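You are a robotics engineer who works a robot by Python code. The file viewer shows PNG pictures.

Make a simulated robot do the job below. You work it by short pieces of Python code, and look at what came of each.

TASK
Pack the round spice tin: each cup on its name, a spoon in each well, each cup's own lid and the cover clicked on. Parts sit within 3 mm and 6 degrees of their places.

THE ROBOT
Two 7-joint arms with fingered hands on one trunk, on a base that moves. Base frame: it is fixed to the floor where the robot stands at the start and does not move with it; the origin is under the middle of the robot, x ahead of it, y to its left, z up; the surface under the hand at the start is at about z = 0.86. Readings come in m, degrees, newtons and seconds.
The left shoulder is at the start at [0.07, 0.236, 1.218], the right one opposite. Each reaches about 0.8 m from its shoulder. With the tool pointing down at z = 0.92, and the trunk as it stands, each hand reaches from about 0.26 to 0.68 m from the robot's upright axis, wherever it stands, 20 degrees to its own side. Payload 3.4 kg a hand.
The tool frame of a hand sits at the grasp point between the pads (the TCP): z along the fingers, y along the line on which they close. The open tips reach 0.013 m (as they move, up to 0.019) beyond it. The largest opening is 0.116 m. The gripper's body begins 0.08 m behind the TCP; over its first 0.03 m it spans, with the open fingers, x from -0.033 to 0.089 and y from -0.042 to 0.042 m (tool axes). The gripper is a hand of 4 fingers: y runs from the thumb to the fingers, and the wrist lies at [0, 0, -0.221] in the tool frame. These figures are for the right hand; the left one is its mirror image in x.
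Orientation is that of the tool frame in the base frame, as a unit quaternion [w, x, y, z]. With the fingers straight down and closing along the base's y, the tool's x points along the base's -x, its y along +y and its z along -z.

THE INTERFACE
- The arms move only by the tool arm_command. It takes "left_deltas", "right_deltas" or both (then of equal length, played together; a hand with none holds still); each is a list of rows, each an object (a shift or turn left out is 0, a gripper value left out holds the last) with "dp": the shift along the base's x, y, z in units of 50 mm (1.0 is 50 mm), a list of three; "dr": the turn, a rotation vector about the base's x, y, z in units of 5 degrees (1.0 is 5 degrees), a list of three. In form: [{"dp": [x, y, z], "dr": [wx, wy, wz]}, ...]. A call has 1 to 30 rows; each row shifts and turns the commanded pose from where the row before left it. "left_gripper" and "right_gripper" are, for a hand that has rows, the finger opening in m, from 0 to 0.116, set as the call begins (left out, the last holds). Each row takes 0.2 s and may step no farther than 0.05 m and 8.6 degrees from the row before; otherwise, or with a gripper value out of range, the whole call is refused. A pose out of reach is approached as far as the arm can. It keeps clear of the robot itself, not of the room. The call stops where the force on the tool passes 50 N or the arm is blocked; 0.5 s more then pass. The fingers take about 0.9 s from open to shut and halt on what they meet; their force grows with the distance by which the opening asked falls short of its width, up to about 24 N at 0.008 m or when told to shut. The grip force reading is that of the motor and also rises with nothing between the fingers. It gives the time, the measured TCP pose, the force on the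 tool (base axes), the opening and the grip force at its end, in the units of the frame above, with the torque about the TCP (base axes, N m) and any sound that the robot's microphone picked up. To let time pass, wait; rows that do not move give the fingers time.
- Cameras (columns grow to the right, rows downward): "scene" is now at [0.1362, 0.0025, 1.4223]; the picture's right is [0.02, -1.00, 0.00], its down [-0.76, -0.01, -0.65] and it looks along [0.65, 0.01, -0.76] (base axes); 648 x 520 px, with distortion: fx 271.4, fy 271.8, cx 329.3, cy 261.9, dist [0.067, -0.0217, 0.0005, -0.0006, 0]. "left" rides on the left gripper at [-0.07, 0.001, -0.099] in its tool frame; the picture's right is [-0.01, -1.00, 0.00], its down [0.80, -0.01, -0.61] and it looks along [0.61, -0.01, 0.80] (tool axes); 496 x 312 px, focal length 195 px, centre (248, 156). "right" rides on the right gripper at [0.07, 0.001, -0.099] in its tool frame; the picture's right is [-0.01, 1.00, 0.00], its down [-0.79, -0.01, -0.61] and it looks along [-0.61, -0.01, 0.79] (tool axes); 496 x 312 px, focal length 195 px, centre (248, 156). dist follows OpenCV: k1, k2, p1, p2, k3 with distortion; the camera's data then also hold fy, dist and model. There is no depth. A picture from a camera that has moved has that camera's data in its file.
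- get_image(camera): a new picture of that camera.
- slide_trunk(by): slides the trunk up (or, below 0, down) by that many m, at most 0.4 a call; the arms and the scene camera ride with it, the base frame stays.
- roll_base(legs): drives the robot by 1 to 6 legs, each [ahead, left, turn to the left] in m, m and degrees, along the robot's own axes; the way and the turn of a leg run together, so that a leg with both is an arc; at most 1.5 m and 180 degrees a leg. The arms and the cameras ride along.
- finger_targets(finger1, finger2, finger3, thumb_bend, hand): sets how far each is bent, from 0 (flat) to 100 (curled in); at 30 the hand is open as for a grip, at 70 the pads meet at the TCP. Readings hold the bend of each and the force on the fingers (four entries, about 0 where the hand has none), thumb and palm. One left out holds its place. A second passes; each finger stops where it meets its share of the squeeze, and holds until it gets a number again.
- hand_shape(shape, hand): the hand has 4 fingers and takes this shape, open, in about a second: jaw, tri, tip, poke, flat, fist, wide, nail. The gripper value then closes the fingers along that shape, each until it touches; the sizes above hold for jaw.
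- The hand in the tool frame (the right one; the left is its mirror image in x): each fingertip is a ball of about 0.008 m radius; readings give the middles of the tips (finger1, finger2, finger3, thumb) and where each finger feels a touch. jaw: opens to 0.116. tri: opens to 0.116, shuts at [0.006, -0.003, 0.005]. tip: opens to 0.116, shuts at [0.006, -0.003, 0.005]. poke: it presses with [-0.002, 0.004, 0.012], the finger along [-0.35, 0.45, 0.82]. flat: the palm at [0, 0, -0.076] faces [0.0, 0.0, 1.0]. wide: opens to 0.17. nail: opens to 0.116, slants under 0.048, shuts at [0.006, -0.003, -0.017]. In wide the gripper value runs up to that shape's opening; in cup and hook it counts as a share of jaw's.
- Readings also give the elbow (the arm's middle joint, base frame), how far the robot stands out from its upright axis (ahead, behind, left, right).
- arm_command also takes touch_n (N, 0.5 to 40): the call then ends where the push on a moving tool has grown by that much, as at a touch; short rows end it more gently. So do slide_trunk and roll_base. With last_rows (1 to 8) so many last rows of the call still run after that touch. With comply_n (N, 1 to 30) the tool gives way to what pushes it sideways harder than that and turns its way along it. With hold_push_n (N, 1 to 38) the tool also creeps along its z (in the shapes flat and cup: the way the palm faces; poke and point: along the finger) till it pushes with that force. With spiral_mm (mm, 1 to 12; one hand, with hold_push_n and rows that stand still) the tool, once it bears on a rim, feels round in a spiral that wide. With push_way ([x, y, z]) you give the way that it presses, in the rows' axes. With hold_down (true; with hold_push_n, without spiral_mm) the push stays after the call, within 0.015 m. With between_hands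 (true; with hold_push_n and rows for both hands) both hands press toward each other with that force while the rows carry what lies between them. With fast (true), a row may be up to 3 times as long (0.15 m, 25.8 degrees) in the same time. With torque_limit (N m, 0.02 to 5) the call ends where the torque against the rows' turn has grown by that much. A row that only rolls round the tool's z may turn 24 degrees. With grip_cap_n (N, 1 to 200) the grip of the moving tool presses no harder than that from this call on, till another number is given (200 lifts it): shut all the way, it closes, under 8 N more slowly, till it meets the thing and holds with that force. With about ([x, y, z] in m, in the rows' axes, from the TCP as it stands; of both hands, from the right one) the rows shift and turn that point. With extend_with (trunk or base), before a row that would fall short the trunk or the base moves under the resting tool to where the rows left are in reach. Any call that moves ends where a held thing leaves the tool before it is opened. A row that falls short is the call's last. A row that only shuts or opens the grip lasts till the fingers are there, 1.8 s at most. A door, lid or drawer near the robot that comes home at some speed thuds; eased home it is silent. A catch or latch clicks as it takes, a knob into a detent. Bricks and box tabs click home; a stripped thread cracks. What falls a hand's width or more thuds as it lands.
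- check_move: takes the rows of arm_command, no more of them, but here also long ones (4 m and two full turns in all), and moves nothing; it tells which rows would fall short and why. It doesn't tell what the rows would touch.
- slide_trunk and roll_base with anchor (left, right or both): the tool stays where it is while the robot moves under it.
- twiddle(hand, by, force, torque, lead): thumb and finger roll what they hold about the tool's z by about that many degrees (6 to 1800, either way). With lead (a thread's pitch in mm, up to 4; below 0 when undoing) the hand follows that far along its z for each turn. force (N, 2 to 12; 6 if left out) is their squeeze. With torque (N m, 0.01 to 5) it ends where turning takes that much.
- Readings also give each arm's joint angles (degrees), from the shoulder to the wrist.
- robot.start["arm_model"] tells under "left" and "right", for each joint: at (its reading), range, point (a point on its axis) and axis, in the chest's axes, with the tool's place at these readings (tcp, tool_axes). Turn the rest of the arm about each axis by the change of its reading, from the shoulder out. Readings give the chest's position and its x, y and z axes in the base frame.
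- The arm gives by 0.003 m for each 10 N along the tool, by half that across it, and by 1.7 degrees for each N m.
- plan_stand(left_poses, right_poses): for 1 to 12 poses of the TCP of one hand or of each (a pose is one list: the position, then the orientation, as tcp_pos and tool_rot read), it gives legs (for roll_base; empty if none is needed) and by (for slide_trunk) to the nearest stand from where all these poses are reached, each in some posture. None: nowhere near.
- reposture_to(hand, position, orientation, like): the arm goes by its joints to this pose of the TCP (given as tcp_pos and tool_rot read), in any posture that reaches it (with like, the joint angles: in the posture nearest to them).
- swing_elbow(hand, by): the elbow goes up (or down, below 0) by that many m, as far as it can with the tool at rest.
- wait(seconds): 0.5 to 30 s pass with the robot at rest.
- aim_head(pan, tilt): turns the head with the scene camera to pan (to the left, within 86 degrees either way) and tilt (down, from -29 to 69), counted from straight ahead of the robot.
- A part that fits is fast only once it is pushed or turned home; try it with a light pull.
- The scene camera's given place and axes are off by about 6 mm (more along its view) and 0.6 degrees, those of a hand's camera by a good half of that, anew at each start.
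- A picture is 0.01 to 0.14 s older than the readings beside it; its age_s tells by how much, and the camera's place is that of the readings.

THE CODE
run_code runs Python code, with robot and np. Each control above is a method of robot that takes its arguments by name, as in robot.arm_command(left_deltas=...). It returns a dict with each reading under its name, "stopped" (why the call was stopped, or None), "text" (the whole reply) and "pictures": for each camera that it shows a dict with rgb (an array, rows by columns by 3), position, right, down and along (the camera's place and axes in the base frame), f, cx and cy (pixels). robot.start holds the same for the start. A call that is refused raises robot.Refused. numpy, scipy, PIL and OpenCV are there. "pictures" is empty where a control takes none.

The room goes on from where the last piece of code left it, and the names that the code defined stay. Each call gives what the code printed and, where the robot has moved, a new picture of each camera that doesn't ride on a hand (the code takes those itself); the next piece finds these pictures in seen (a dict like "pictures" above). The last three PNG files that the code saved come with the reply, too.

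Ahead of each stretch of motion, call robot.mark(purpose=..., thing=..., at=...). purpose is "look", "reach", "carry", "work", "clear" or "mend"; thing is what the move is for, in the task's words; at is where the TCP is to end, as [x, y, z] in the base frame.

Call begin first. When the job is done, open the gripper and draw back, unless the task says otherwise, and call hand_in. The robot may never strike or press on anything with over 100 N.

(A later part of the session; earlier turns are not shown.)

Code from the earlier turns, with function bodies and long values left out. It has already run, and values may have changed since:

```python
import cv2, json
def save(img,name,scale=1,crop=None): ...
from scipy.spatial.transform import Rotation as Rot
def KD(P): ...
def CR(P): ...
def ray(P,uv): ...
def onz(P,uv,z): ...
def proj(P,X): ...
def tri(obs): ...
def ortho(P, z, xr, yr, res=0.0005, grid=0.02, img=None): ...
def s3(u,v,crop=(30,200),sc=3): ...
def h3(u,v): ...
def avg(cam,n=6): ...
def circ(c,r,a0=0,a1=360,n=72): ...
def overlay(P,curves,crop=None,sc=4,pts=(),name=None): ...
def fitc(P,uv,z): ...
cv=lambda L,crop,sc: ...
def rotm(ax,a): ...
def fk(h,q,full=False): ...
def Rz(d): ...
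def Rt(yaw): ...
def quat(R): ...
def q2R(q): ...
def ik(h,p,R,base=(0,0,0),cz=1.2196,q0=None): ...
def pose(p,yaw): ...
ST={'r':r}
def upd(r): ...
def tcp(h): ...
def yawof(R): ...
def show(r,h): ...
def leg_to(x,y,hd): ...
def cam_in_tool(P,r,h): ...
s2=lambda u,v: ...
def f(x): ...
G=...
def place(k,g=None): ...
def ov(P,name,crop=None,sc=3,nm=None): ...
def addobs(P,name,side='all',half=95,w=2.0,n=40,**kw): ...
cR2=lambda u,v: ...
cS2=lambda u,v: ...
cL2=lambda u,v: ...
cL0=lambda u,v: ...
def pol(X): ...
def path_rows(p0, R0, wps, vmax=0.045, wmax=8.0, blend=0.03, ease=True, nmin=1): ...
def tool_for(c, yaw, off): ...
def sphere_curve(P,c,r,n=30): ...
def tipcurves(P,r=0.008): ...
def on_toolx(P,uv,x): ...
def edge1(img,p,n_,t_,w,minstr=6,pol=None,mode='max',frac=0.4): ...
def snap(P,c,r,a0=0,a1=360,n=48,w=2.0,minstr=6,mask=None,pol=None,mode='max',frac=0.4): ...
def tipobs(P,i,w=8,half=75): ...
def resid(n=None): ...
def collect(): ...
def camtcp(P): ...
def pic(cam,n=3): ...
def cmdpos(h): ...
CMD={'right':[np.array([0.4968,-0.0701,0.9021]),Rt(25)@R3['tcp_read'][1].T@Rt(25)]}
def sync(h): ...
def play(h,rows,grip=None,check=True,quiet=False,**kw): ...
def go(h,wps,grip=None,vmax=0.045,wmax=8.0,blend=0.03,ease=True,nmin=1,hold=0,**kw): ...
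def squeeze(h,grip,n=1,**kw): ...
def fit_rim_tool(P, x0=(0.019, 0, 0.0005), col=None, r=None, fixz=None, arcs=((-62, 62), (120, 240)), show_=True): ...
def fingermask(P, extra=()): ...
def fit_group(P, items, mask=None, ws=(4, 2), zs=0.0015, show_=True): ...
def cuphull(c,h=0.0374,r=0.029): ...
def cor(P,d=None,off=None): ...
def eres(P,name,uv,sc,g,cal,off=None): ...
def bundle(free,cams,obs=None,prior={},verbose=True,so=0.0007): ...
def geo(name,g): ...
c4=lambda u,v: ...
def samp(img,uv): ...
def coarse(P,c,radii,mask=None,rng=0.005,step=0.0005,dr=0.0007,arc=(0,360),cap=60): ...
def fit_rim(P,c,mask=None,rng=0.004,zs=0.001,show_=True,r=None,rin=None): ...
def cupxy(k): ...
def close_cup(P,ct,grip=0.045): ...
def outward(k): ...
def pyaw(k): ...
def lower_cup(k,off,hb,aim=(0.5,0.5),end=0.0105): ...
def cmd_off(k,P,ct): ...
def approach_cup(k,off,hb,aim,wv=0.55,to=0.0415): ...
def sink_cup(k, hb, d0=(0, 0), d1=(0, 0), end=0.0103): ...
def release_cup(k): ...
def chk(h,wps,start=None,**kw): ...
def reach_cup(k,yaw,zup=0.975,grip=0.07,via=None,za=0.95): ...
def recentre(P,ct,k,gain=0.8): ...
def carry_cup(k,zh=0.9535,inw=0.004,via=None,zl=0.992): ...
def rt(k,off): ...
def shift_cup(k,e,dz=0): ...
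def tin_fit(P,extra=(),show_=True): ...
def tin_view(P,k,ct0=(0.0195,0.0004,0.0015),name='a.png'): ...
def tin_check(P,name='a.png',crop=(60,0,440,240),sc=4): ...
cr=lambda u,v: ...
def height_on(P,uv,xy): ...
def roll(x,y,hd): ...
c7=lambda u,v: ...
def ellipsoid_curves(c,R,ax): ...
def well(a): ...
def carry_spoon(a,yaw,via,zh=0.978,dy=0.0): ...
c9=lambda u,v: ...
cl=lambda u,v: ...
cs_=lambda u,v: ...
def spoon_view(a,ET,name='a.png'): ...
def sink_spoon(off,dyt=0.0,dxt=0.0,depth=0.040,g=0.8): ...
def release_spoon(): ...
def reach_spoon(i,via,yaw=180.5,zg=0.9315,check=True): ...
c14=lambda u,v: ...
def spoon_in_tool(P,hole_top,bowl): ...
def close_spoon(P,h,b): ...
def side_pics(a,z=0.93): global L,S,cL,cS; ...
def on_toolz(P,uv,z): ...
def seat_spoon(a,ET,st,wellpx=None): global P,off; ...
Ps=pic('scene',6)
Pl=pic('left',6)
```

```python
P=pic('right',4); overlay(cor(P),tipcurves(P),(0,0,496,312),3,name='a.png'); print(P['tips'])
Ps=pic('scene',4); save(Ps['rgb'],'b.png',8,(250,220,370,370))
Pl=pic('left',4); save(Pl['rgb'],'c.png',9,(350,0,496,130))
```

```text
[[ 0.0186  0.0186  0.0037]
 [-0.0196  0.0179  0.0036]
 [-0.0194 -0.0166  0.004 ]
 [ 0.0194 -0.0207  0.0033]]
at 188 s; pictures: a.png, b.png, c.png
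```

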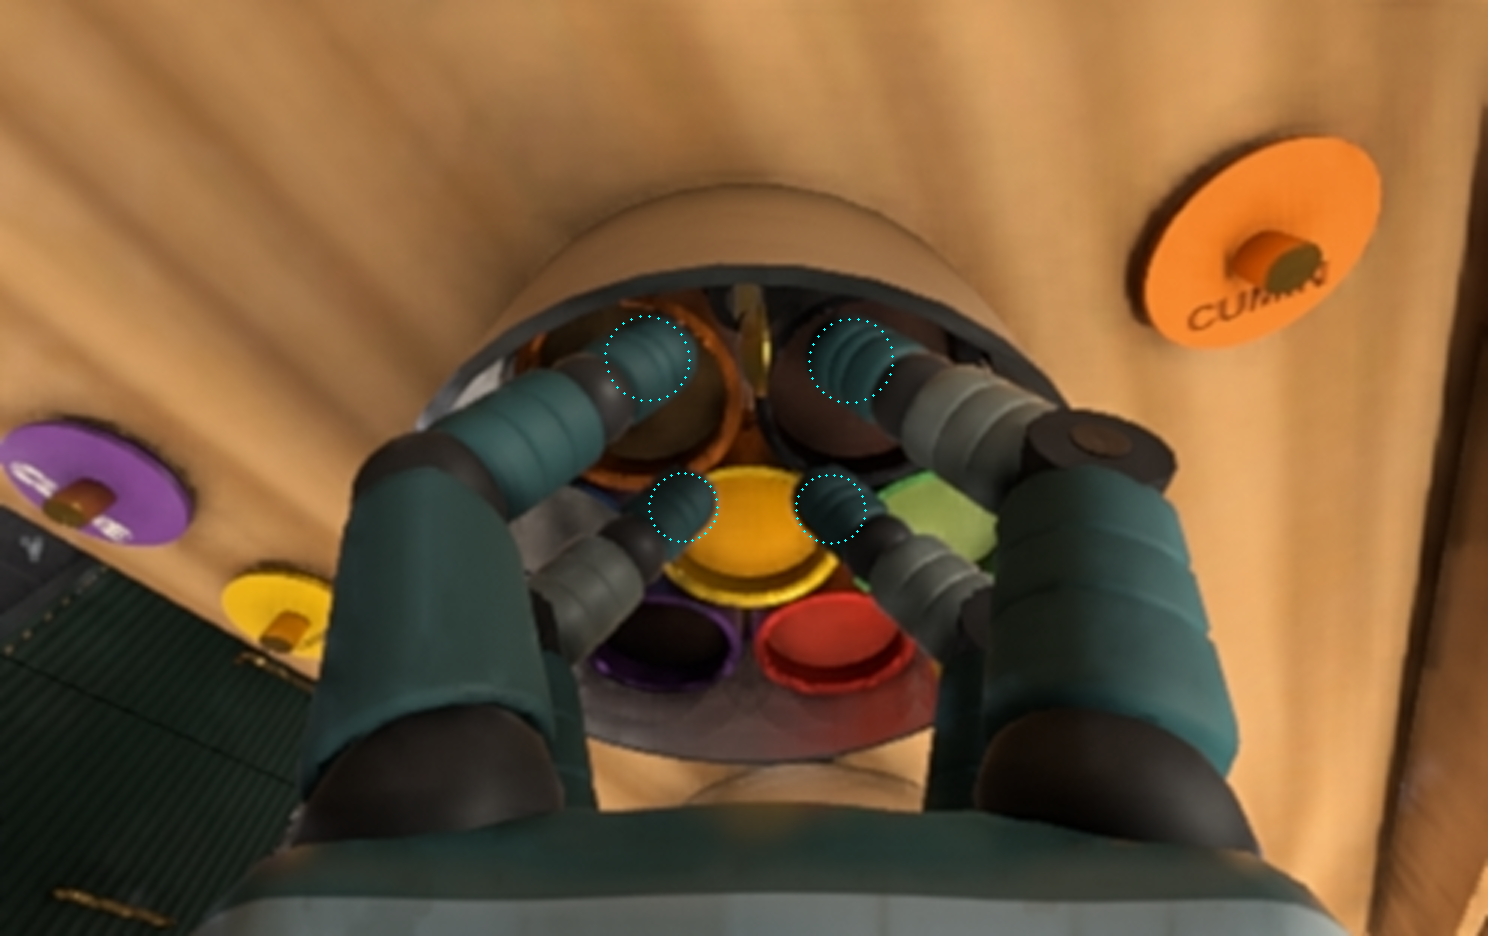

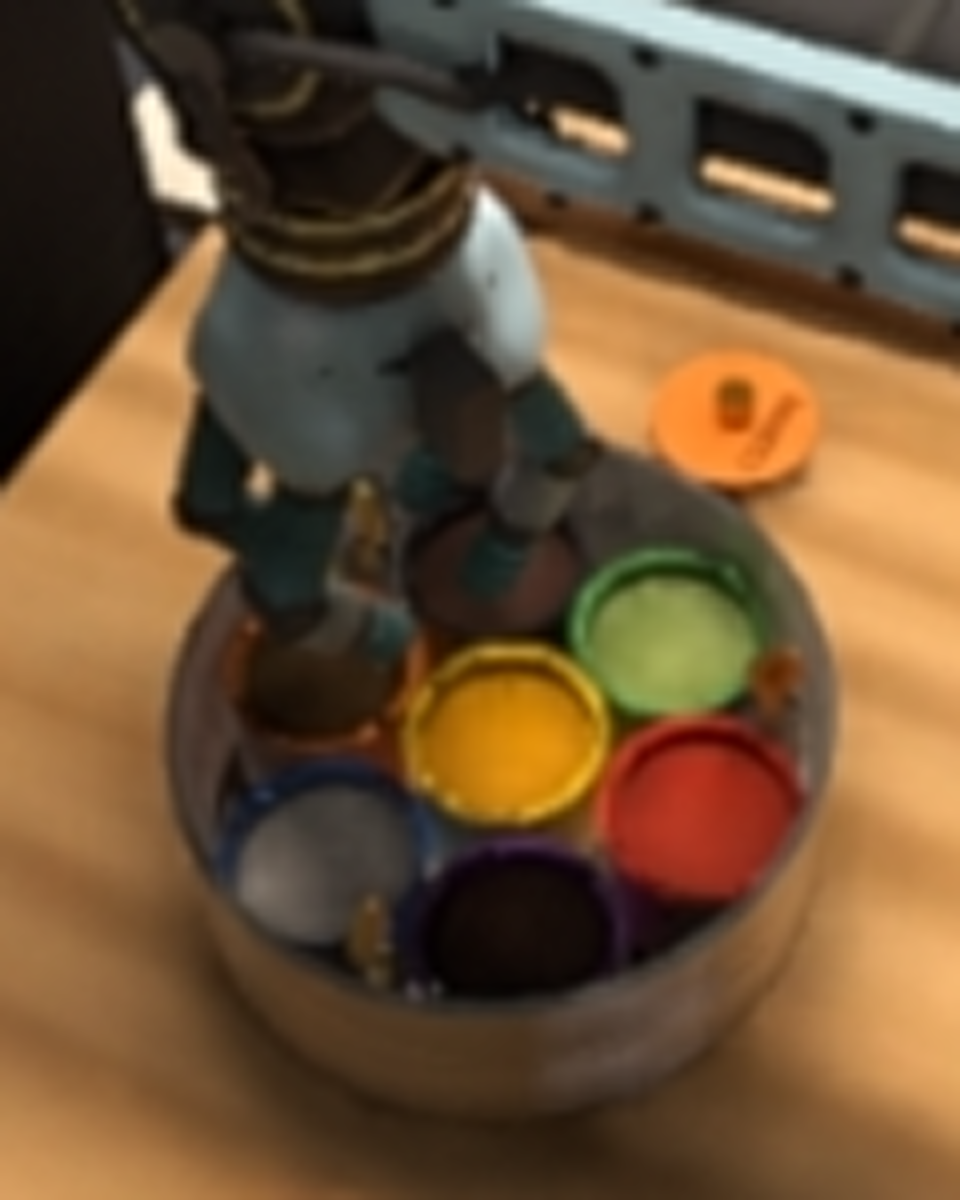

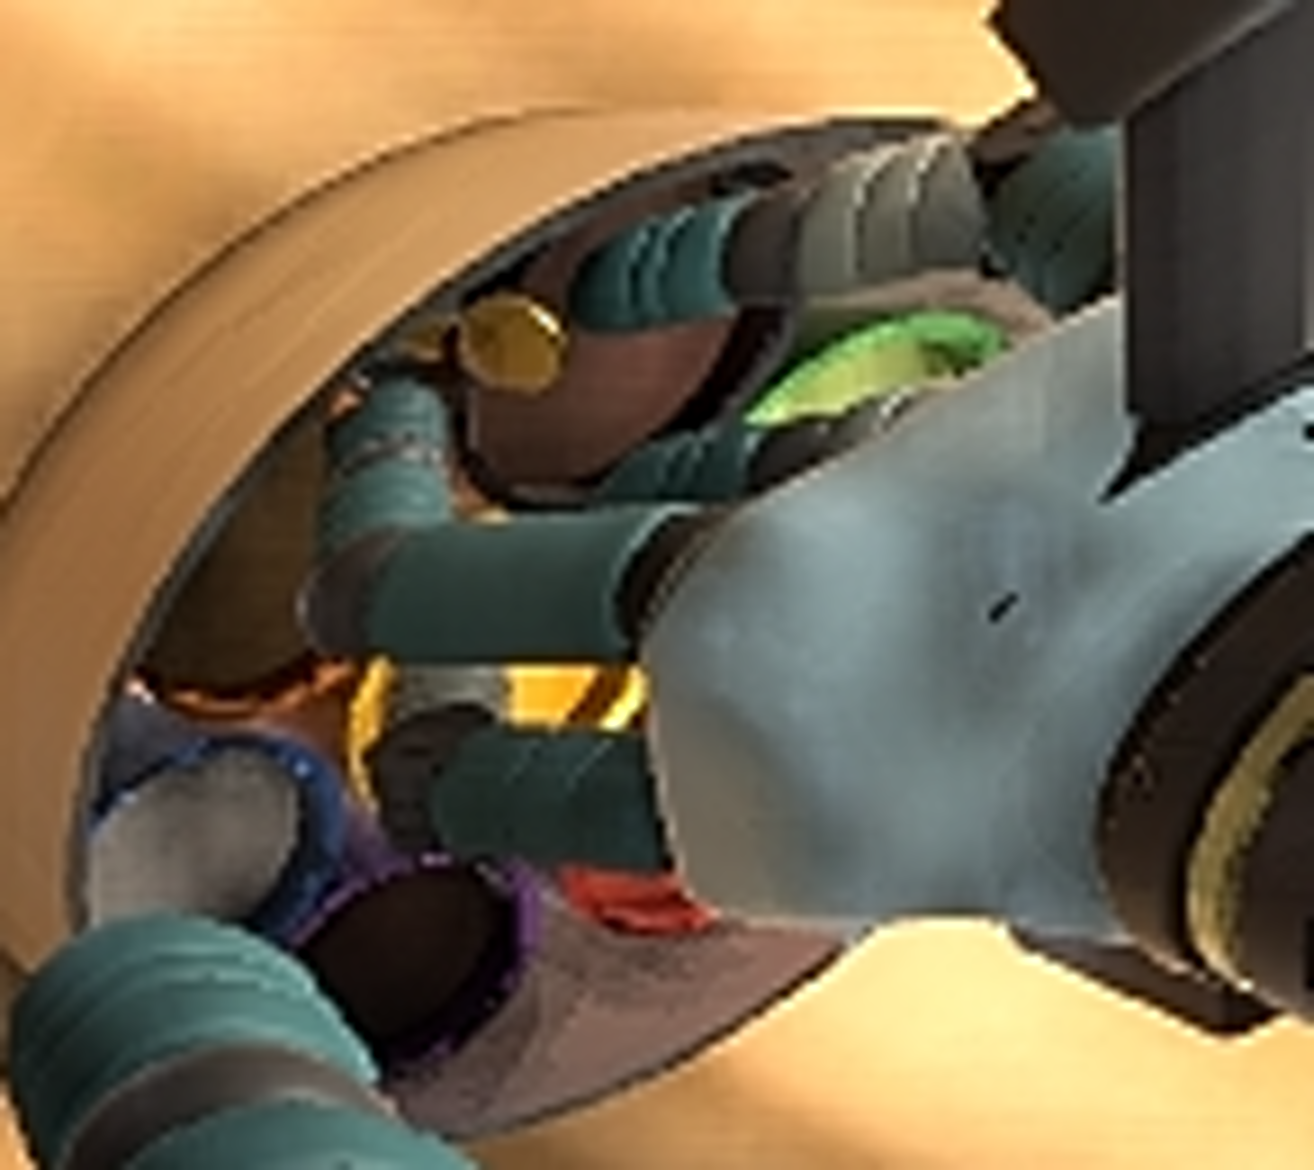

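```python
for n,uv in (('f1 j1',(912,392)),('f1 kn',(1075,490)),('th j1',(597,395)),('th kn',(430,495)),('f1 mid',(975,425)),('th mid',(530,440))):
    print(n,on_toolx(P,np.array([h3(*uv)]),0.019).round(4))
save(P['rgb'],'a.png',12,(370,40,470,125))
c=fit_rim(P,np.array([G['lOx'],G['lOy'],G['zl']]),None,rng=0.005,zs=0.003,r=G['rl'],rin=0)
c=fit_rim(P,np.array([G['lOx'],G['lOy'],G['zl']]),None,rng=0.005,zs=0.0003,r=G['rl'],rin=0)
overlay(cor(P),[circ(c,G['rl']),circ(c,0.006,n=24),circ(c+[0,0,0.014],0.006,n=24)],(370,40,470,125),12,name='b.png');
base=(0.1802,0.1886,19.8)
for k in 'GYP':
    for yaw in (0,60,120,180,240):
        p=np.r_[tool_for([G['l%sx'%k],G['l%sy'%k]],yaw,(0.019,0)),0.882]
        q,e=ik('right',p,Rt(yaw),base,q0=np.array(ST['r']['right_joint angles'])); print(k,yaw,q.round(0),round(e,2))
```

```text
f1 j1 [ 0.019   0.0277 -0.009 ]
f1 kn [ 0.019   0.0445 -0.0361]
th j1 [ 0.019  -0.0279 -0.0097]
th kn [ 0.019  -0.0457 -0.037 ]
f1 mid [ 0.019   0.0356 -0.0196]
th mid [ 0.019  -0.0356 -0.0236]
rim world [0.7395 0.3718 0.8703] tool [0.0204 0.1357 0.0614] med|e| 0.14 120
rim world [0.7395 0.3717 0.8702] tool [0.0204 0.1358 0.0616] med|e| 0.14 120
G 0 [  89.   -1. -111.  114. -100.   71. -133.] 0.0
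G 60 [  54.    1.  -89.  110. -125.  102.  155.] 0.01
G 120 [  65.   -2.  -98.  111. -116.   93.  103.] 0.0
G 180 [  64.   -0.  -99.  115. -117.   94.   46.] 0.0
G 240 [  69.    3. -101.  119. -114.   90.  -12.] 0.0
Y 0 [  78.  -13. -102.   89. -102.   80. -146.] 0.0
Y 60 [  44.  -17.  -79.   84. -138.  106.  139.] 0.0
Y 120 [  55.  -17.  -88.   85. -124.   98.   88.] 0.0
Y 180 [  61.  -15.  -94.   90. -117.   94.   35.] 0.0
Y 240 [  66.  -11.  -96.   95. -113.   91.  -23.] 0.0
P 0 [  64.  -23.  -90.   67. -116.   87. -160.] 12.68
P 60 [  63.  -23.  -90.   68. -117.   84.  141.] 23.99
P 120 [  62.  -23.  -90.   71. -119.   85.   83.] 27.45
P 180 [  60.  -23.  -90.   73. -120.   88.   25.] 19.84
P 240 [  61.  -23.  -90.   72. -119.   90.  -36.] 8.36
at 188 s; pictures: a.png, b.png
```

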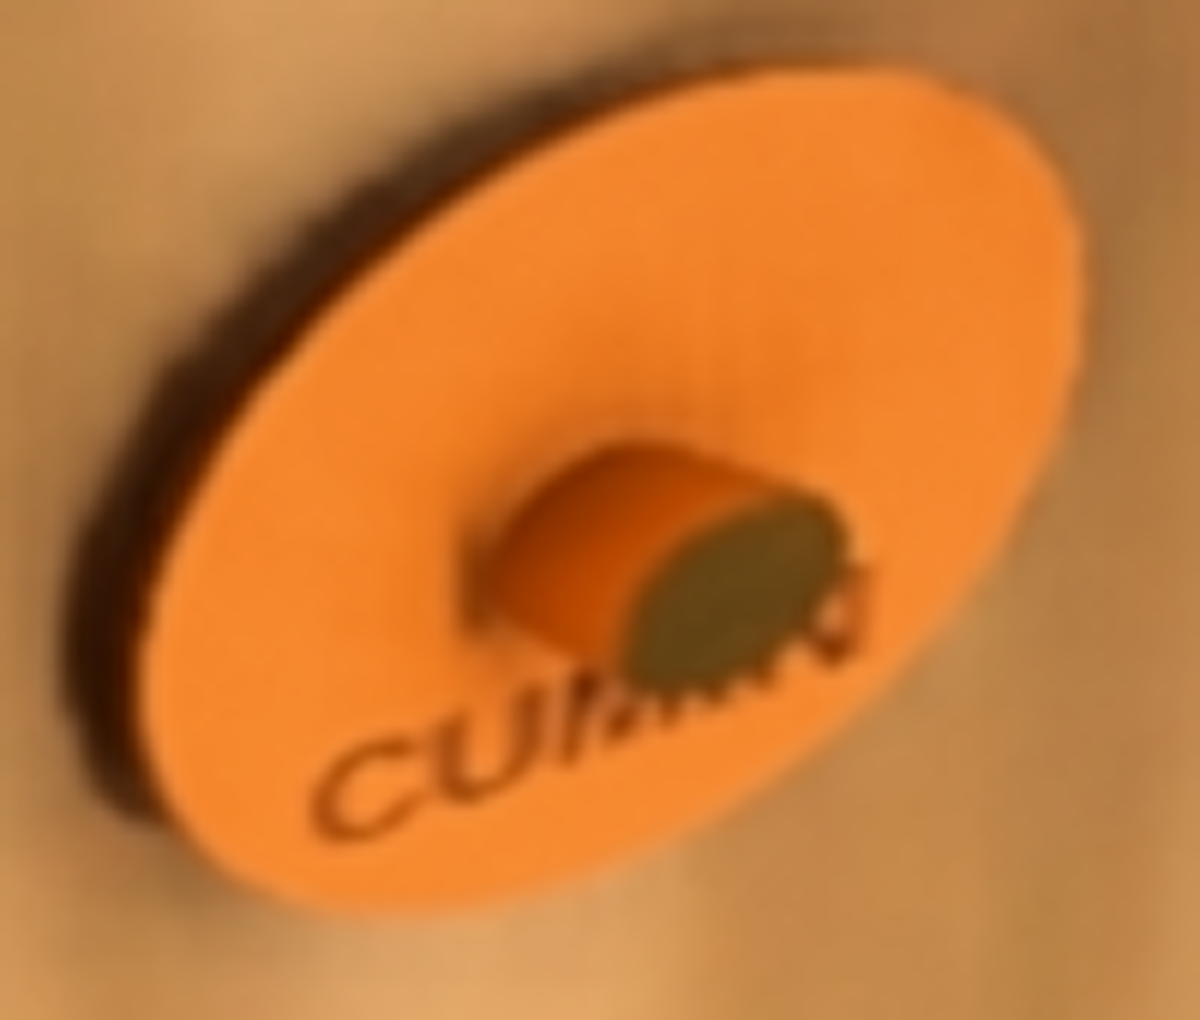

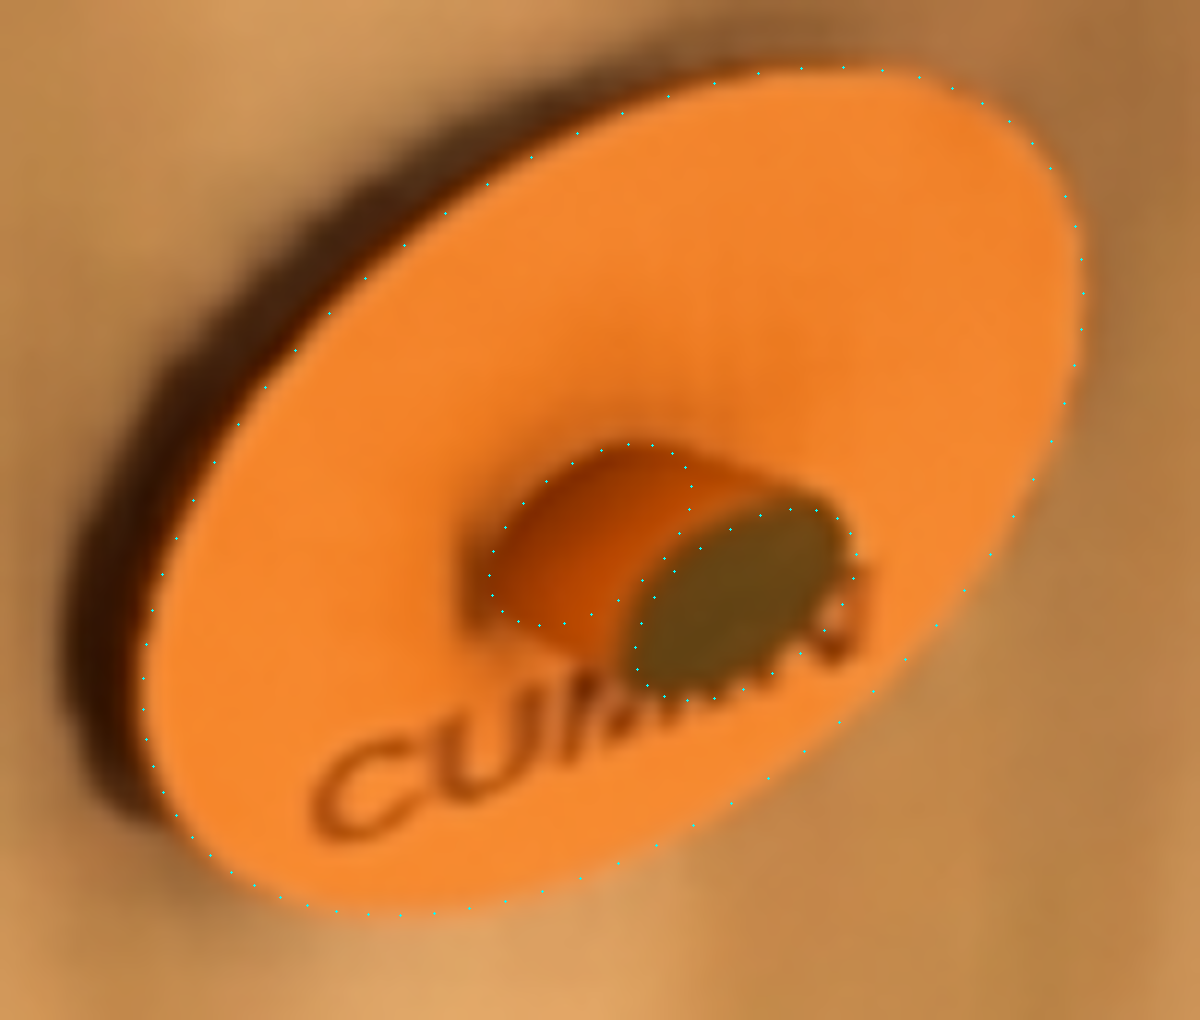

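```python
p=CMD['right'][0].copy()
robot.mark(purpose='clear',thing='spoon',at=[p[0],p[1],0.975])
r=go('right',[([p[0],p[1],0.975],236.5)],vmax=0.02)
P=pic('right',5); PT1=P
d,out=tin_check(P,'a.png',(130,20,370,240),5)
save(P['rgb'],'b.png',3)
print(onz(cor(PT1),np.array([h3(1370,930),h3(1480,110)]),G['zt']))
```

```text
t 189.5 stopped None | tcp [0.6148 0.428  0.9749] yaw -122.9 z [ 0.003  0.006 -1.   ] F [0.2, -0.3, 0.2] M [0.01, 0.01, -0.04] open 0.0237 grip 0.1
   tips [[0.0184, 0.0185, 0.0032], [-0.0187, 0.0188, 0.0041], [-0.0194, -0.0194, 0.0046], [0.0194, -0.0191, 0.0043]] bend [63.0, 63.0, 63.0, 62.0] ff [0.0, 0.0, 0.0, 0.0, 0.0, 0.1] q [81.6, -3.7, -82.4, 63.9, -101.5, 93.1, -60.7] base [0.1802, 0.1886, 19.8]
   >> right joints allow a turn about the tool's z of: [240.0, -110.0]
   cmd [0.6144 0.4292 0.975 ] err mm [ 0.4 -1.2 -0.1]
shift mm [0.01 1.59 0.17] [(126, 0.0, 0.15)]
    Y off its place mm [1.5 1.8 2.9]
    P off its place mm [-1.9 -0.2  0.1]
    R off its place mm [-2.4  2.7 -0.2]
    G off its place mm [-2.3  4.9 -0. ]
    K off its place mm [-2.9 -0.2 -2.5]
    B off its place mm [ 0.6 -2.3  0. ]
    O off its place mm [0.1 0.2 1.4]
[[ 0.7974 -0.5903  0.863 ]
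 [ 0.8299  0.3464  0.863 ]]
at 190 s; pictures: scene, a.png, b.png
```

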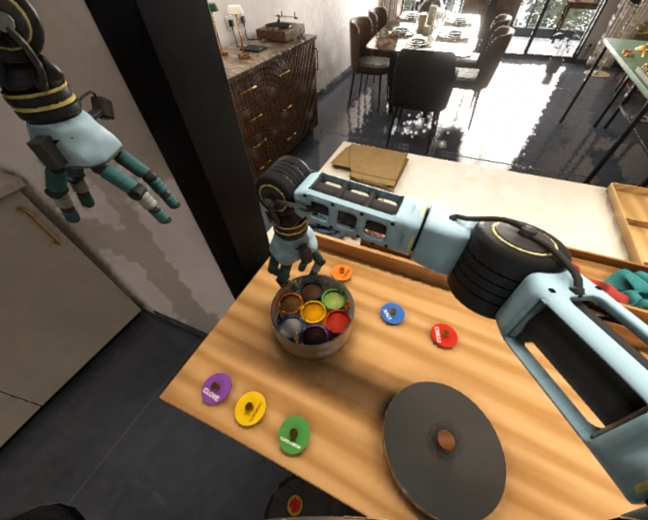

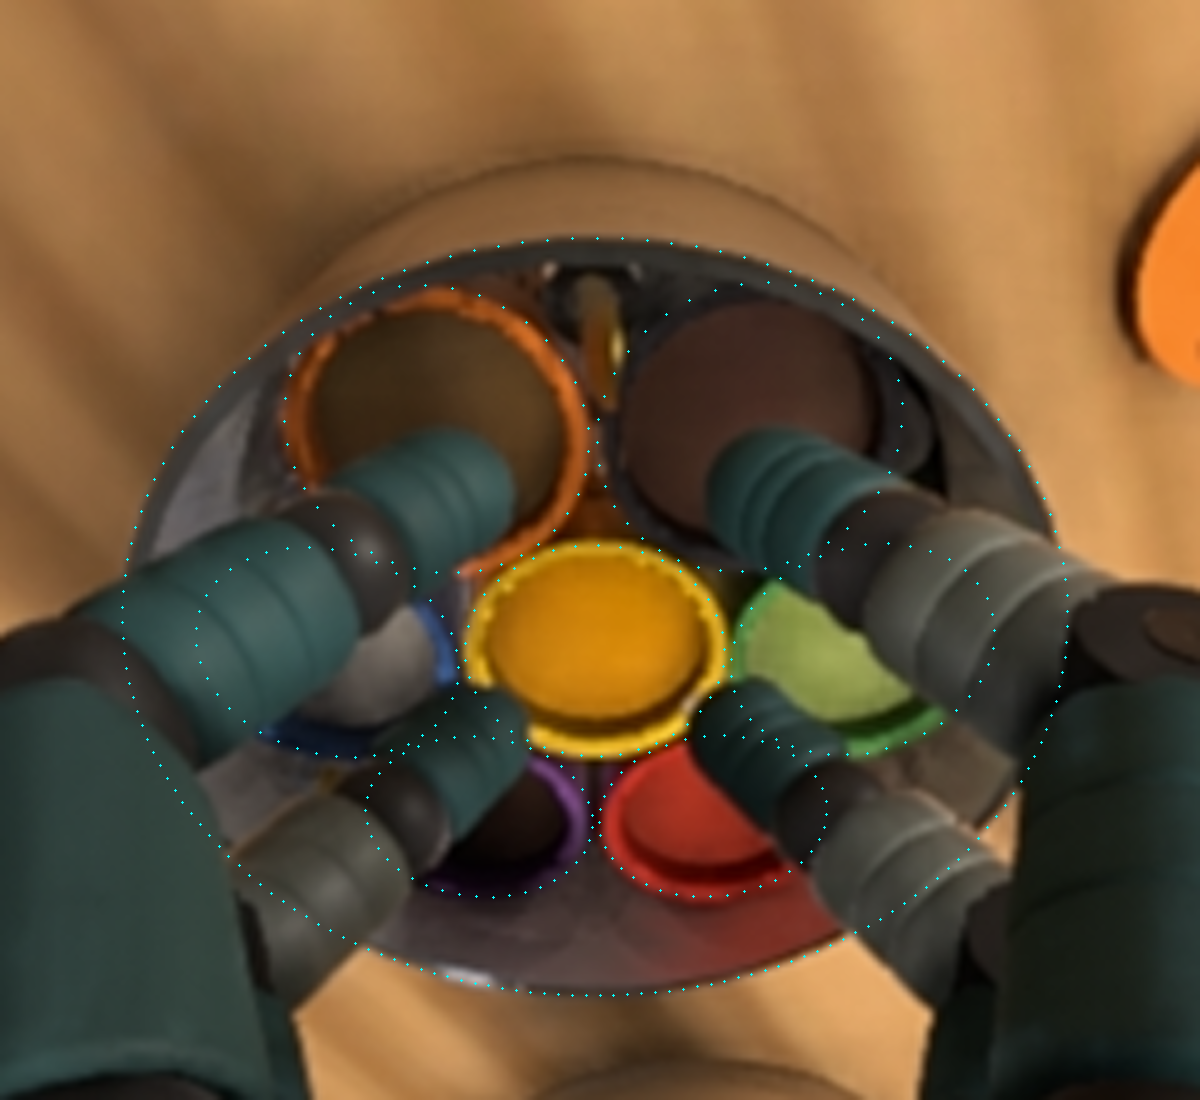

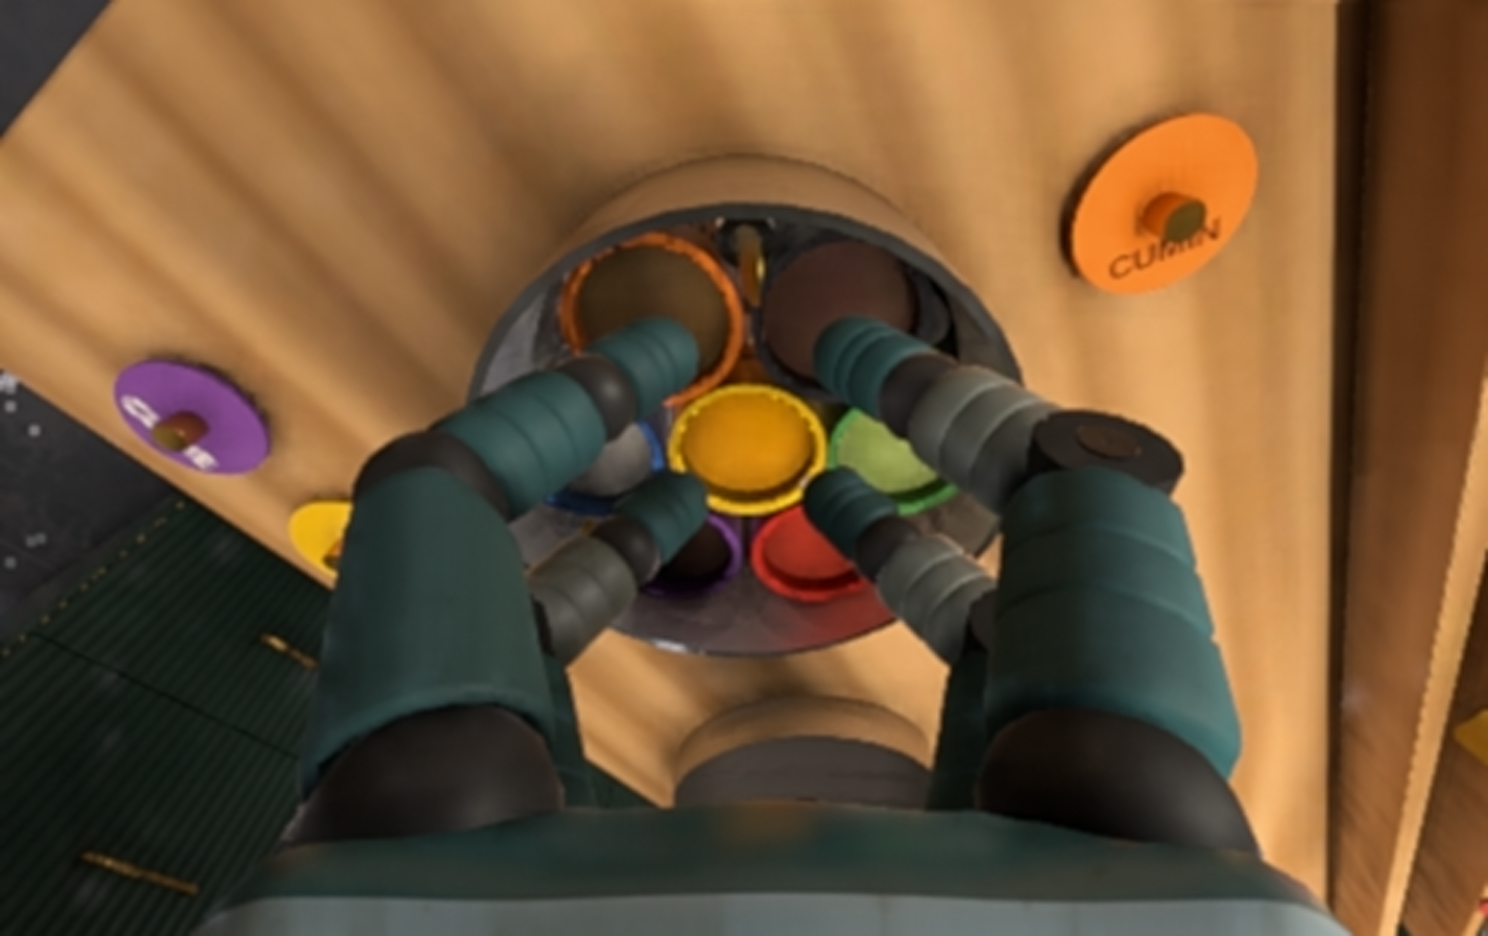

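```python
print('board foot',onz(cor(P),np.array([h3(1337,10),h3(1334,450),h3(1330,900)]),G['zt']).round(3))
SG={'right':1,'left':-1}
def Rtt(h,yaw,tilt): return Rt(yaw)@Rot.from_rotvec(np.radians(tv(h,tilt))).as_matrix()
def tv(h,tilt): return np.array([0,-tilt*SG[h],0.])
print('free pair higher by',(Rtt('right',0,5)@[-0.038,0,0])[2],(Rtt('left',0,5)@[0.038,0,0])[2])
def pinch_pt(h): return np.array([0.019*SG[h],0,0.0037])
def tcp_for(h,X,yaw,tilt): return np.array(X)-Rtt(h,yaw,tilt)@pinch_pt(h)
def hand_balls(h,X,yaw,tilt,ytip,yfree):
    R=Rtt(h,yaw,tilt); p=np.array(X)-R@pinch_pt(h); out=[]
    for x,yt in ((0.019*SG[h],ytip),(-0.019*SG[h],yfree)):
        for s in (1,-1):
            A=np.array([x,s*yt,0.0037]); B=np.array([x,s*(0.028+(yt-0.0186)*0.8),-0.009]); C=np.array([x,s*(0.045+(yt-0.0186)*0.4),-0.036])
            for u in np.linspace(0,1,6): out.append(np.r_[p+R@(A+(B-A)*u),0.008])
            for u in np.linspace(0,1,10): out.append(np.r_[p+R@(B+(C-B)*u),0.0085+0.003*u])
    return np.array(out)
TC=np.array([G['tx'],G['ty']])
def clear(balls,own=None):
    rr=np.linalg.norm(balls[:,:2]-TC,axis=1); dr=np.maximum(0,np.maximum(0.0864-rr,rr-0.0895)); dz=np.maximum(0,balls[:,2]-0.927)
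    o={'wall':(np.hypot(dr,dz)-balls[:,3]).min()}
    sp=[]
    for a in (57,177,297):
        w=well(a)[:2]; u=(w-TC)/np.linalg.norm(w-TC)
        for t in np.linspace(0,np.pi,13): sp.append(np.r_[w+u*0.008*np.cos(t),0.926+0.011*np.sin(t)])
    sp=np.array(sp); o['spoon']=(np.linalg.norm(balls[:,None,:3]-sp[None],axis=2)-balls[:,3:4]).min()-0.002
    kn=[]
    for j in 'KOBPRGY':
        if j!=own: kn.append((np.hypot(np.maximum(0,np.linalg.norm(balls[:,:2]-place(j),axis=1)-0.006),np.maximum(0,balls[:,2]-0.922))-balls[:,3]).min())
    o['knob']=min(kn); return {k:round(v*1000,1) for k,v in o.items()}
for dl in (0,15,20,25,30,35,45):
    print(dl,[clear(hand_balls('right',np.r_[place('K'),0.9175],27+dl+180,5,yt,yf),'K') for yt,yf in((0.013,0.007),(0.018,0.018))])
for yaw in (180,190,200,210):
    b=hand_balls('right',[0.7395,0.3717,0.8785],yaw,0,0.022,0.022); print(yaw,clear(b)['wall'],(b[:,0]+b[:,3]).max())
for yaw in range(0,61,10): print('Y',yaw,clear(hand_balls('right',np.r_[place('Y'),0.9175],yaw,5,0.018,0.007),'Y'),clear(hand_balls('right',np.r_[place('Y'),0.9175],yaw,5,0.018,0.018),'Y'))
for tilt in (0,5):
    t=tv('right',tilt)
    print(tilt,chk('right',[(tcp_for('right',[0.7395,0.3717,0.975],190,tilt),190,t),(tcp_for('right',[0.7395,0.3717,0.878],190,tilt),190,t)]))
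    print(tilt,chk('right',[(tcp_for('right',np.r_[place('O'),0.975],242,tilt),242,t),(tcp_for('right',np.r_[place('O'),0.912],242,tilt),242,t)]))
```

```text
board foot [[ 0.794  0.399  0.863]
 [ 0.787  0.22   0.863]
 [ 0.763 -0.451  0.863]]
free pair higher by 0.0033119182244110107 0.0033119182244110107
0 [{'wall': np.float64(13.9), 'spoon': np.float64(-5.1), 'knob': np.float64(6.5)}, {'wall': np.float64(12.5), 'spoon': np.float64(-7.4), 'knob': np.float64(12.3)}]
15 [{'wall': np.float64(8.8), 'spoon': np.float64(-1.0), 'knob': np.float64(4.5)}, {'wall': np.float64(6.9), 'spoon': np.float64(-2.1), 'knob': np.float64(3.8)}]
20 [{'wall': np.float64(7.2), 'spoon': np.float64(1.0), 'knob': np.float64(4.7)}, {'wall': np.float64(5.3), 'spoon': np.float64(0.3), 'knob': np.float64(2.0)}]
25 [{'wall': np.float64(5.8), 'spoon': np.float64(3.1), 'knob': np.float64(5.4)}, {'wall': np.float64(3.7), 'spoon': np.float64(2.7), 'knob': np.float64(1.0)}]
30 [{'wall': np.float64(4.6), 'spoon': np.float64(5.4), 'knob': np.float64(6.5)}, {'wall': np.float64(2.3), 'spoon': np.float64(5.1), 'knob': np.float64(0.8)}]
35 [{'wall': np.float64(3.5), 'spoon': np.float64(7.5), 'knob': np.float64(5.5)}, {'wall': np.float64(1.0), 'spoon': np.float64(7.6), 'knob': np.float64(0.9)}]
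45 [{'wall': np.float64(1.4), 'spoon': np.float64(11.9), 'knob': np.float64(4.5)}, {'wall': np.float64(-1.0), 'spoon': np.float64(12.4), 'knob': np.float64(3.6)}]
180 20.1 0.751
190 12.0 0.7590503295166389
200 4.3 0.766856053844578
210 -1.4 0.77418
Y 0 {'wall': np.float64(34.7), 'spoon': np.float64(17.3), 'knob': np.float64(5.8)} {'wall': np.float64(30.8), 'spoon': np.float64(13.0), 'knob': np.float64(0.7)}
Y 10 {'wall': np.float64(34.7), 'spoon': np.float64(14.5), 'knob': np.float64(4.6)} {'wall': np.float64(30.8), 'spoon': np.float64(10.0), 'knob': np.float64(2.8)}
Y 20 {'wall': np.float64(34.7), 'spoon': np.float64(13.8), 'knob': np.float64(4.9)} {'wall': np.float64(30.8), 'spoon': np.float64(10.0), 'knob': np.float64(7.8)}
Y 30 {'wall': np.float64(34.7), 'spoon': np.float64(14.7), 'knob': np.float64(5.7)} {'wall': np.float64(30.8), 'spoon': np.float64(12.4), 'knob': np.float64(10.6)}
Y 40 {'wall': np.float64(34.7), 'spoon': np.float64(16.6), 'knob': np.float64(4.5)} {'wall': np.float64(30.8), 'spoon': np.float64(15.6), 'knob': np.float64(4.7)}
Y 50 {'wall': np.float64(34.7), 'spoon': np.float64(18.1), 'knob': np.float64(5.1)} {'wall': np.float64(30.8), 'spoon': np.float64(19.8), 'knob': np.float64(1.4)}
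Y 60 {'wall': np.float64(34.7), 'spoon': np.float64(18.9), 'knob': np.float64(5.8)} {'wall': np.float64(30.8), 'spoon': np.float64(22.2), 'knob': np.float64(0.7)}
0 (9, 'every row is in reach')
0 (4, 'every row is in reach')
5 (9, 'every row is in reach')
5 (4, 'every row is in reach')
at 190 s; pictures: scene
```

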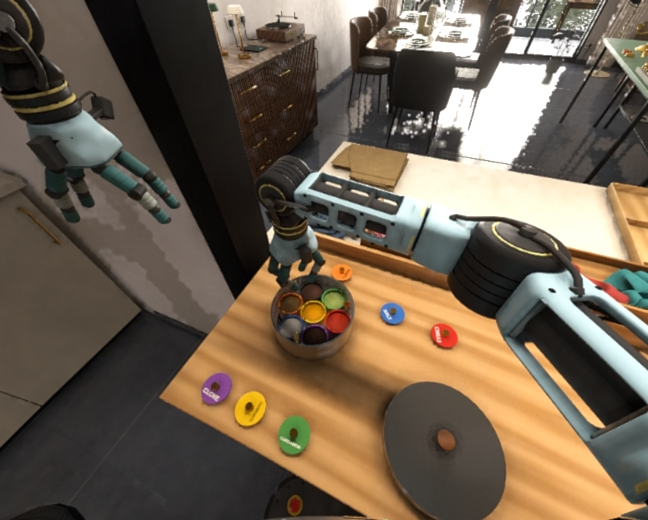

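```python
LID={k:np.array([G['l%sx'%k],G['l%sy'%k],0.8697]) for k in 'KOBPRGY'}; LID['O'][:2]=[0.7395,0.3717]
TILT=5
def W(h,X,yaw,tilt=None):
    tilt=TILT if tilt is None else tilt
    return (tcp_for(h,X,yaw,tilt),yaw,tv(h,tilt))
def fmask(P):
    H,Wd=P['rgb'].shape[:2]; m=np.zeros((H,Wd),np.uint8); p,R=P['tcp']; Q=cor(P)
    for t in P['tips']:
        s=np.sign(t[1]); yt=abs(t[1]); B=np.array([t[0],s*(0.028+(yt-0.0186)*0.8),-0.009]); C=np.array([t[0],s*(0.045+(yt-0.0186)*0.4),-0.036]); D=np.array([t[0],s*0.028,-0.08])
        for A_,B_,ra,rb in ((t,B,0.0095,0.0105),(B,C,0.0105,0.0135),(C,D,0.014,0.015)):
            for u in np.linspace(0,1,8):
                cu=proj(Q,sphere_curve(P,p+R@(A_+(B_-A_)*u),ra+(rb-ra)*u,16))
                if abs(cu).max()<3000: cv2.fillConvexPoly(m,cv2.convexHull(cu.round().astype(np.int32)),1)
    m[260:]=1
    return m
def pinch_now(P):
    p,R=P['tcp']; T=P['tips']; return p+R@np.r_[(T[0,0]+T[3,0])/2*0+0.019*SG[P['cam']],0,0.0037]
def look_lid(h,k,name='a.png'):
    P=pic(h,4); m=fmask(P)
    c=fit_rim(P,LID[k],m,rng=0.006,zs=0.002,r=G['rl'],rin=0)
    u=proj(cor(P),c)[0]; crop=(int(u[0]-75),max(0,int(u[1]-60)),int(u[0]+75),max(0,int(u[1]-60))+130)
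    overlay(cor(P),[circ(c,G['rl']),circ(c,0.006,n=24),circ(c+[0,0,0.013],0.006,n=24)]+tipcurves(P),crop,7,name=name)
    rel=c-pinch_now(P); print('lid top rel. pinch point mm',(rel*1000).round(1))
    return P,c,rel
k='O'; yaw=185; X=LID[k]
robot.mark(purpose='reach',thing='cumin lid',at=list(W('right',X+[0,0,0.009],yaw)[0]))
r=go('right',[W('right',np.r_[X[:2],0.972],yaw+5),W('right',np.r_[X[:2],0.897],yaw)],grip=0.028,blend=0.035)
P,c,rel=look_lid('right',k)
```

```text
t 192.8 stopped None | tcp [0.722  0.3692 0.9008] yaw -174.2 z [-0.082 -0.01  -0.997] F [0.4, -0.1, 0.1] M [0.03, 0.01, -0.01] open 0.0295 grip 0.0
   tips [[0.0187, 0.0228, 0.0041], [-0.0193, 0.0226, 0.0041], [-0.0192, -0.0208, 0.0042], [0.019, -0.0219, 0.0042]] bend [60.0, 60.0, 61.0, 60.0] ff [0.0, 0.1, 0.1, 0.1, 0.1, 0.1] q [76.5, -4.0, -81.9, 35.7, -101.4, 86.9, -36.8] base [0.1802, 0.1886, 19.8]
   >> right joints allow a turn about the tool's z of: [210.0, -130.0]
   cmd [0.721  0.3701 0.9023] err mm [ 1.  -0.9 -1.5]
rim world [0.7415 0.3705 0.8693] tool [ 0.0216 -0.0004  0.0307] med|e| 0.08 91
lid top rel. pinch point mm [  0.3   0.4 -27.1]
at 193 s; pictures: scene, a.png
```

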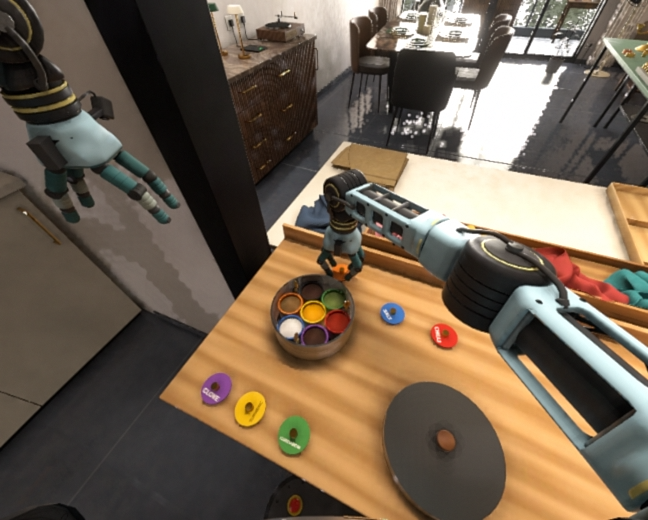

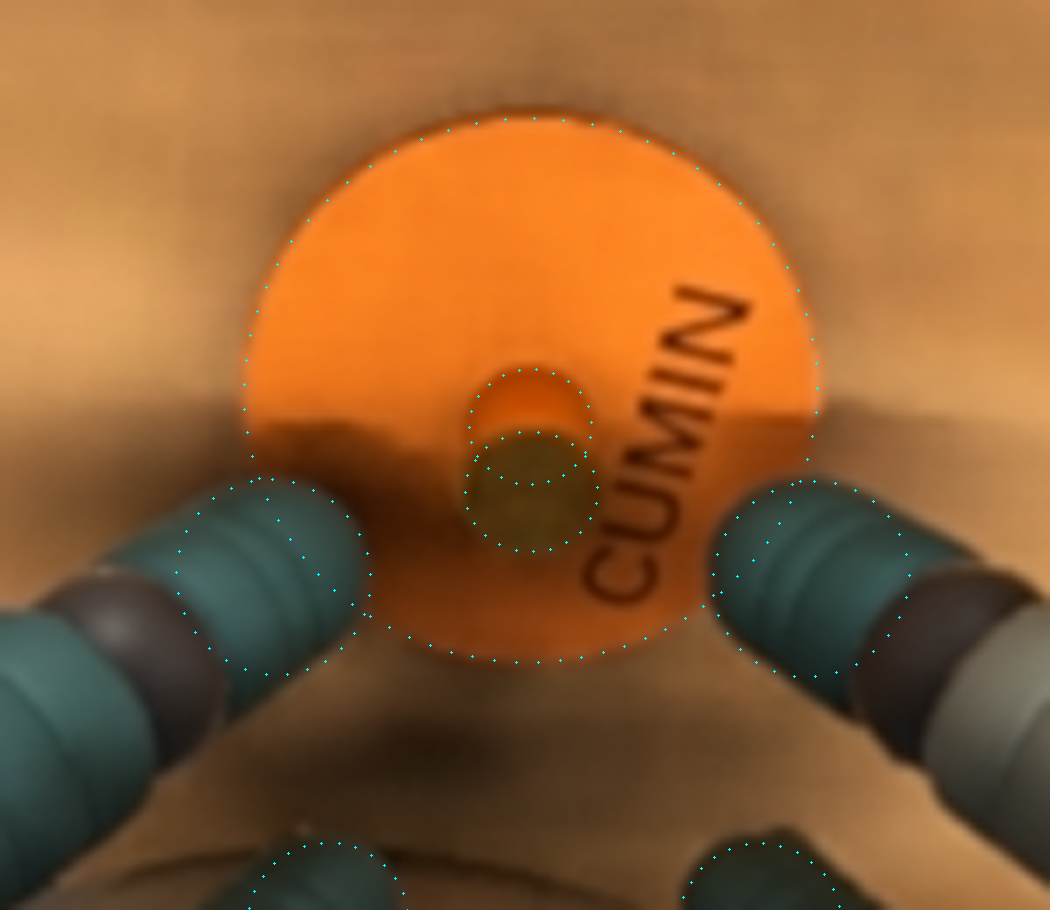

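```python
def shift(h,d,n=None,grip=None,**kw):
    d=np.array(d,float); n=n or max(1,int(np.ceil(np.linalg.norm(d)/0.012)))
    return play(h,[{'dp':(d/n/0.05).tolist()}]*n,grip,check=False,**kw)
r=shift('right',[rel[0],rel[1],rel[2]+0.009],2)
P,c,rel=look_lid('right',k)
```

```text
t 193.7 stopped None | tcp [0.7221 0.3712 0.8855] yaw -174.2 z [-0.083 -0.01  -0.996] F [-0.3, 0.6, 0.3] M [0.0, 0.0, -0.01] open 0.0295 grip 0.2
   tips [[0.0187, 0.0228, 0.0041], [-0.0193, 0.0226, 0.0041], [-0.0192, -0.0208, 0.0042], [0.019, -0.0219, 0.0042]] bend [60.0, 60.0, 61.0, 60.0] ff [0.1, 0.0, 0.0, 0.0, 0.2, 0.1] q [75.2, -6.1, -82.4, 31.6, -101.7, 85.0, -38.7] base [0.1802, 0.1886, 19.8]
   >> right joints allow a turn about the tool's z of: [210.0, -130.0]
   cmd [0.7213 0.3704 0.8842] err mm [0.8 0.8 1.3]
rim world [0.7414 0.3705 0.8707] tool [0.0207 0.0012 0.0142] med|e| 0.14 86
lid top rel. pinch point mm [  1.   -1.2 -10.6]
at 194 s; pictures: scene, a.png
```

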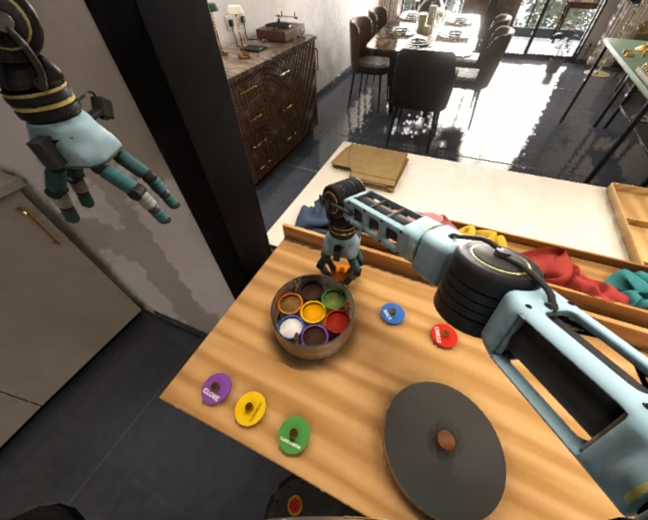

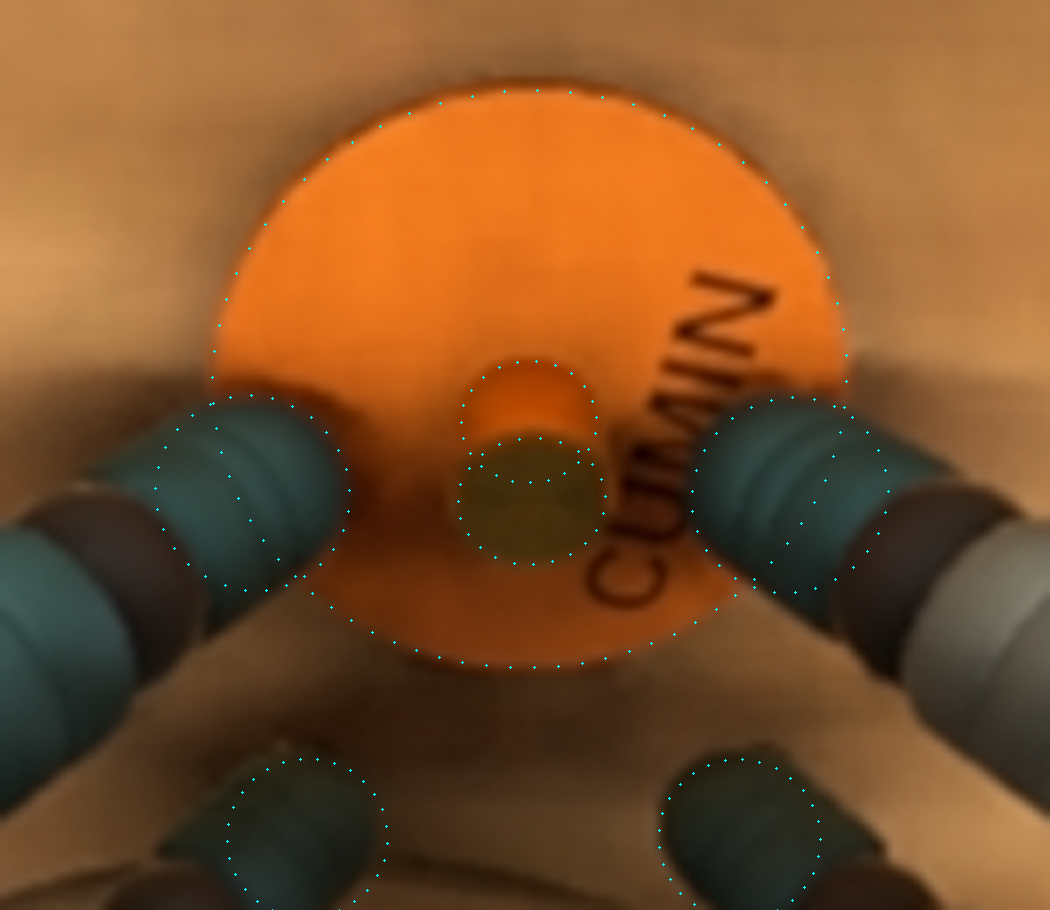

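```python
d=np.array([0.0008,-0.0009,-0.0016])
r=play('right',[{'dp':(d/0.05).tolist()},{'dp':[0,0,0]},{'dp':[0,0,0]}],0.0,check=False,grip_cap_n=14)
P,c,rel=look_lid('right',k); print(ST['r'].get('right_touch'))
```

```text
t 194.9 stopped None | tcp [0.7241 0.3693 0.8855] yaw -174.3 z [-0.08  -0.01  -0.997] F [-0.1, -1.6, 6.2] M [-0.08, -0.16, -0.06] open 0.0117 grip 0.1
   tips [[0.0185, 0.0125, 0.0054], [-0.0189, 0.0098, 0.0054], [-0.0191, -0.0102, 0.0041], [0.0186, -0.0161, 0.0034]] bend [66.0, 69.0, 69.0, 64.0] ff [5.9, 0.1, 0.0, 0.1, 0.6, 0.0] q [75.3, -6.7, -82.5, 30.2, -101.8, 84.8, -39.2] base [0.1802, 0.1886, 19.8]
   >> left_mean force: [0.08, -0.11, 0.36]
   >> right_mean force: [-0.38, -1.9, 4.6]
   >> right_touch: [[0.0226, 0.0133, 0.0138], -, -, [0.0224, -0.0134, 0.0102]]
   >> right joints allow a turn about the tool's z of: [210.0, -130.0]
   cmd [0.7221 0.3695 0.8826] err mm [ 2.  -0.2  2.9]
rim world [0.7421 0.3726 0.8705] tool [ 0.0193 -0.0012  0.0139] med|e| 0.11 83
lid top rel. pinch point mm [ -0.6   1.1 -10.2]
[[0.0226, 0.0133, 0.0138], None, None, [0.0224, -0.0134, 0.0102]]
at 195 s; pictures: scene, a.png
```

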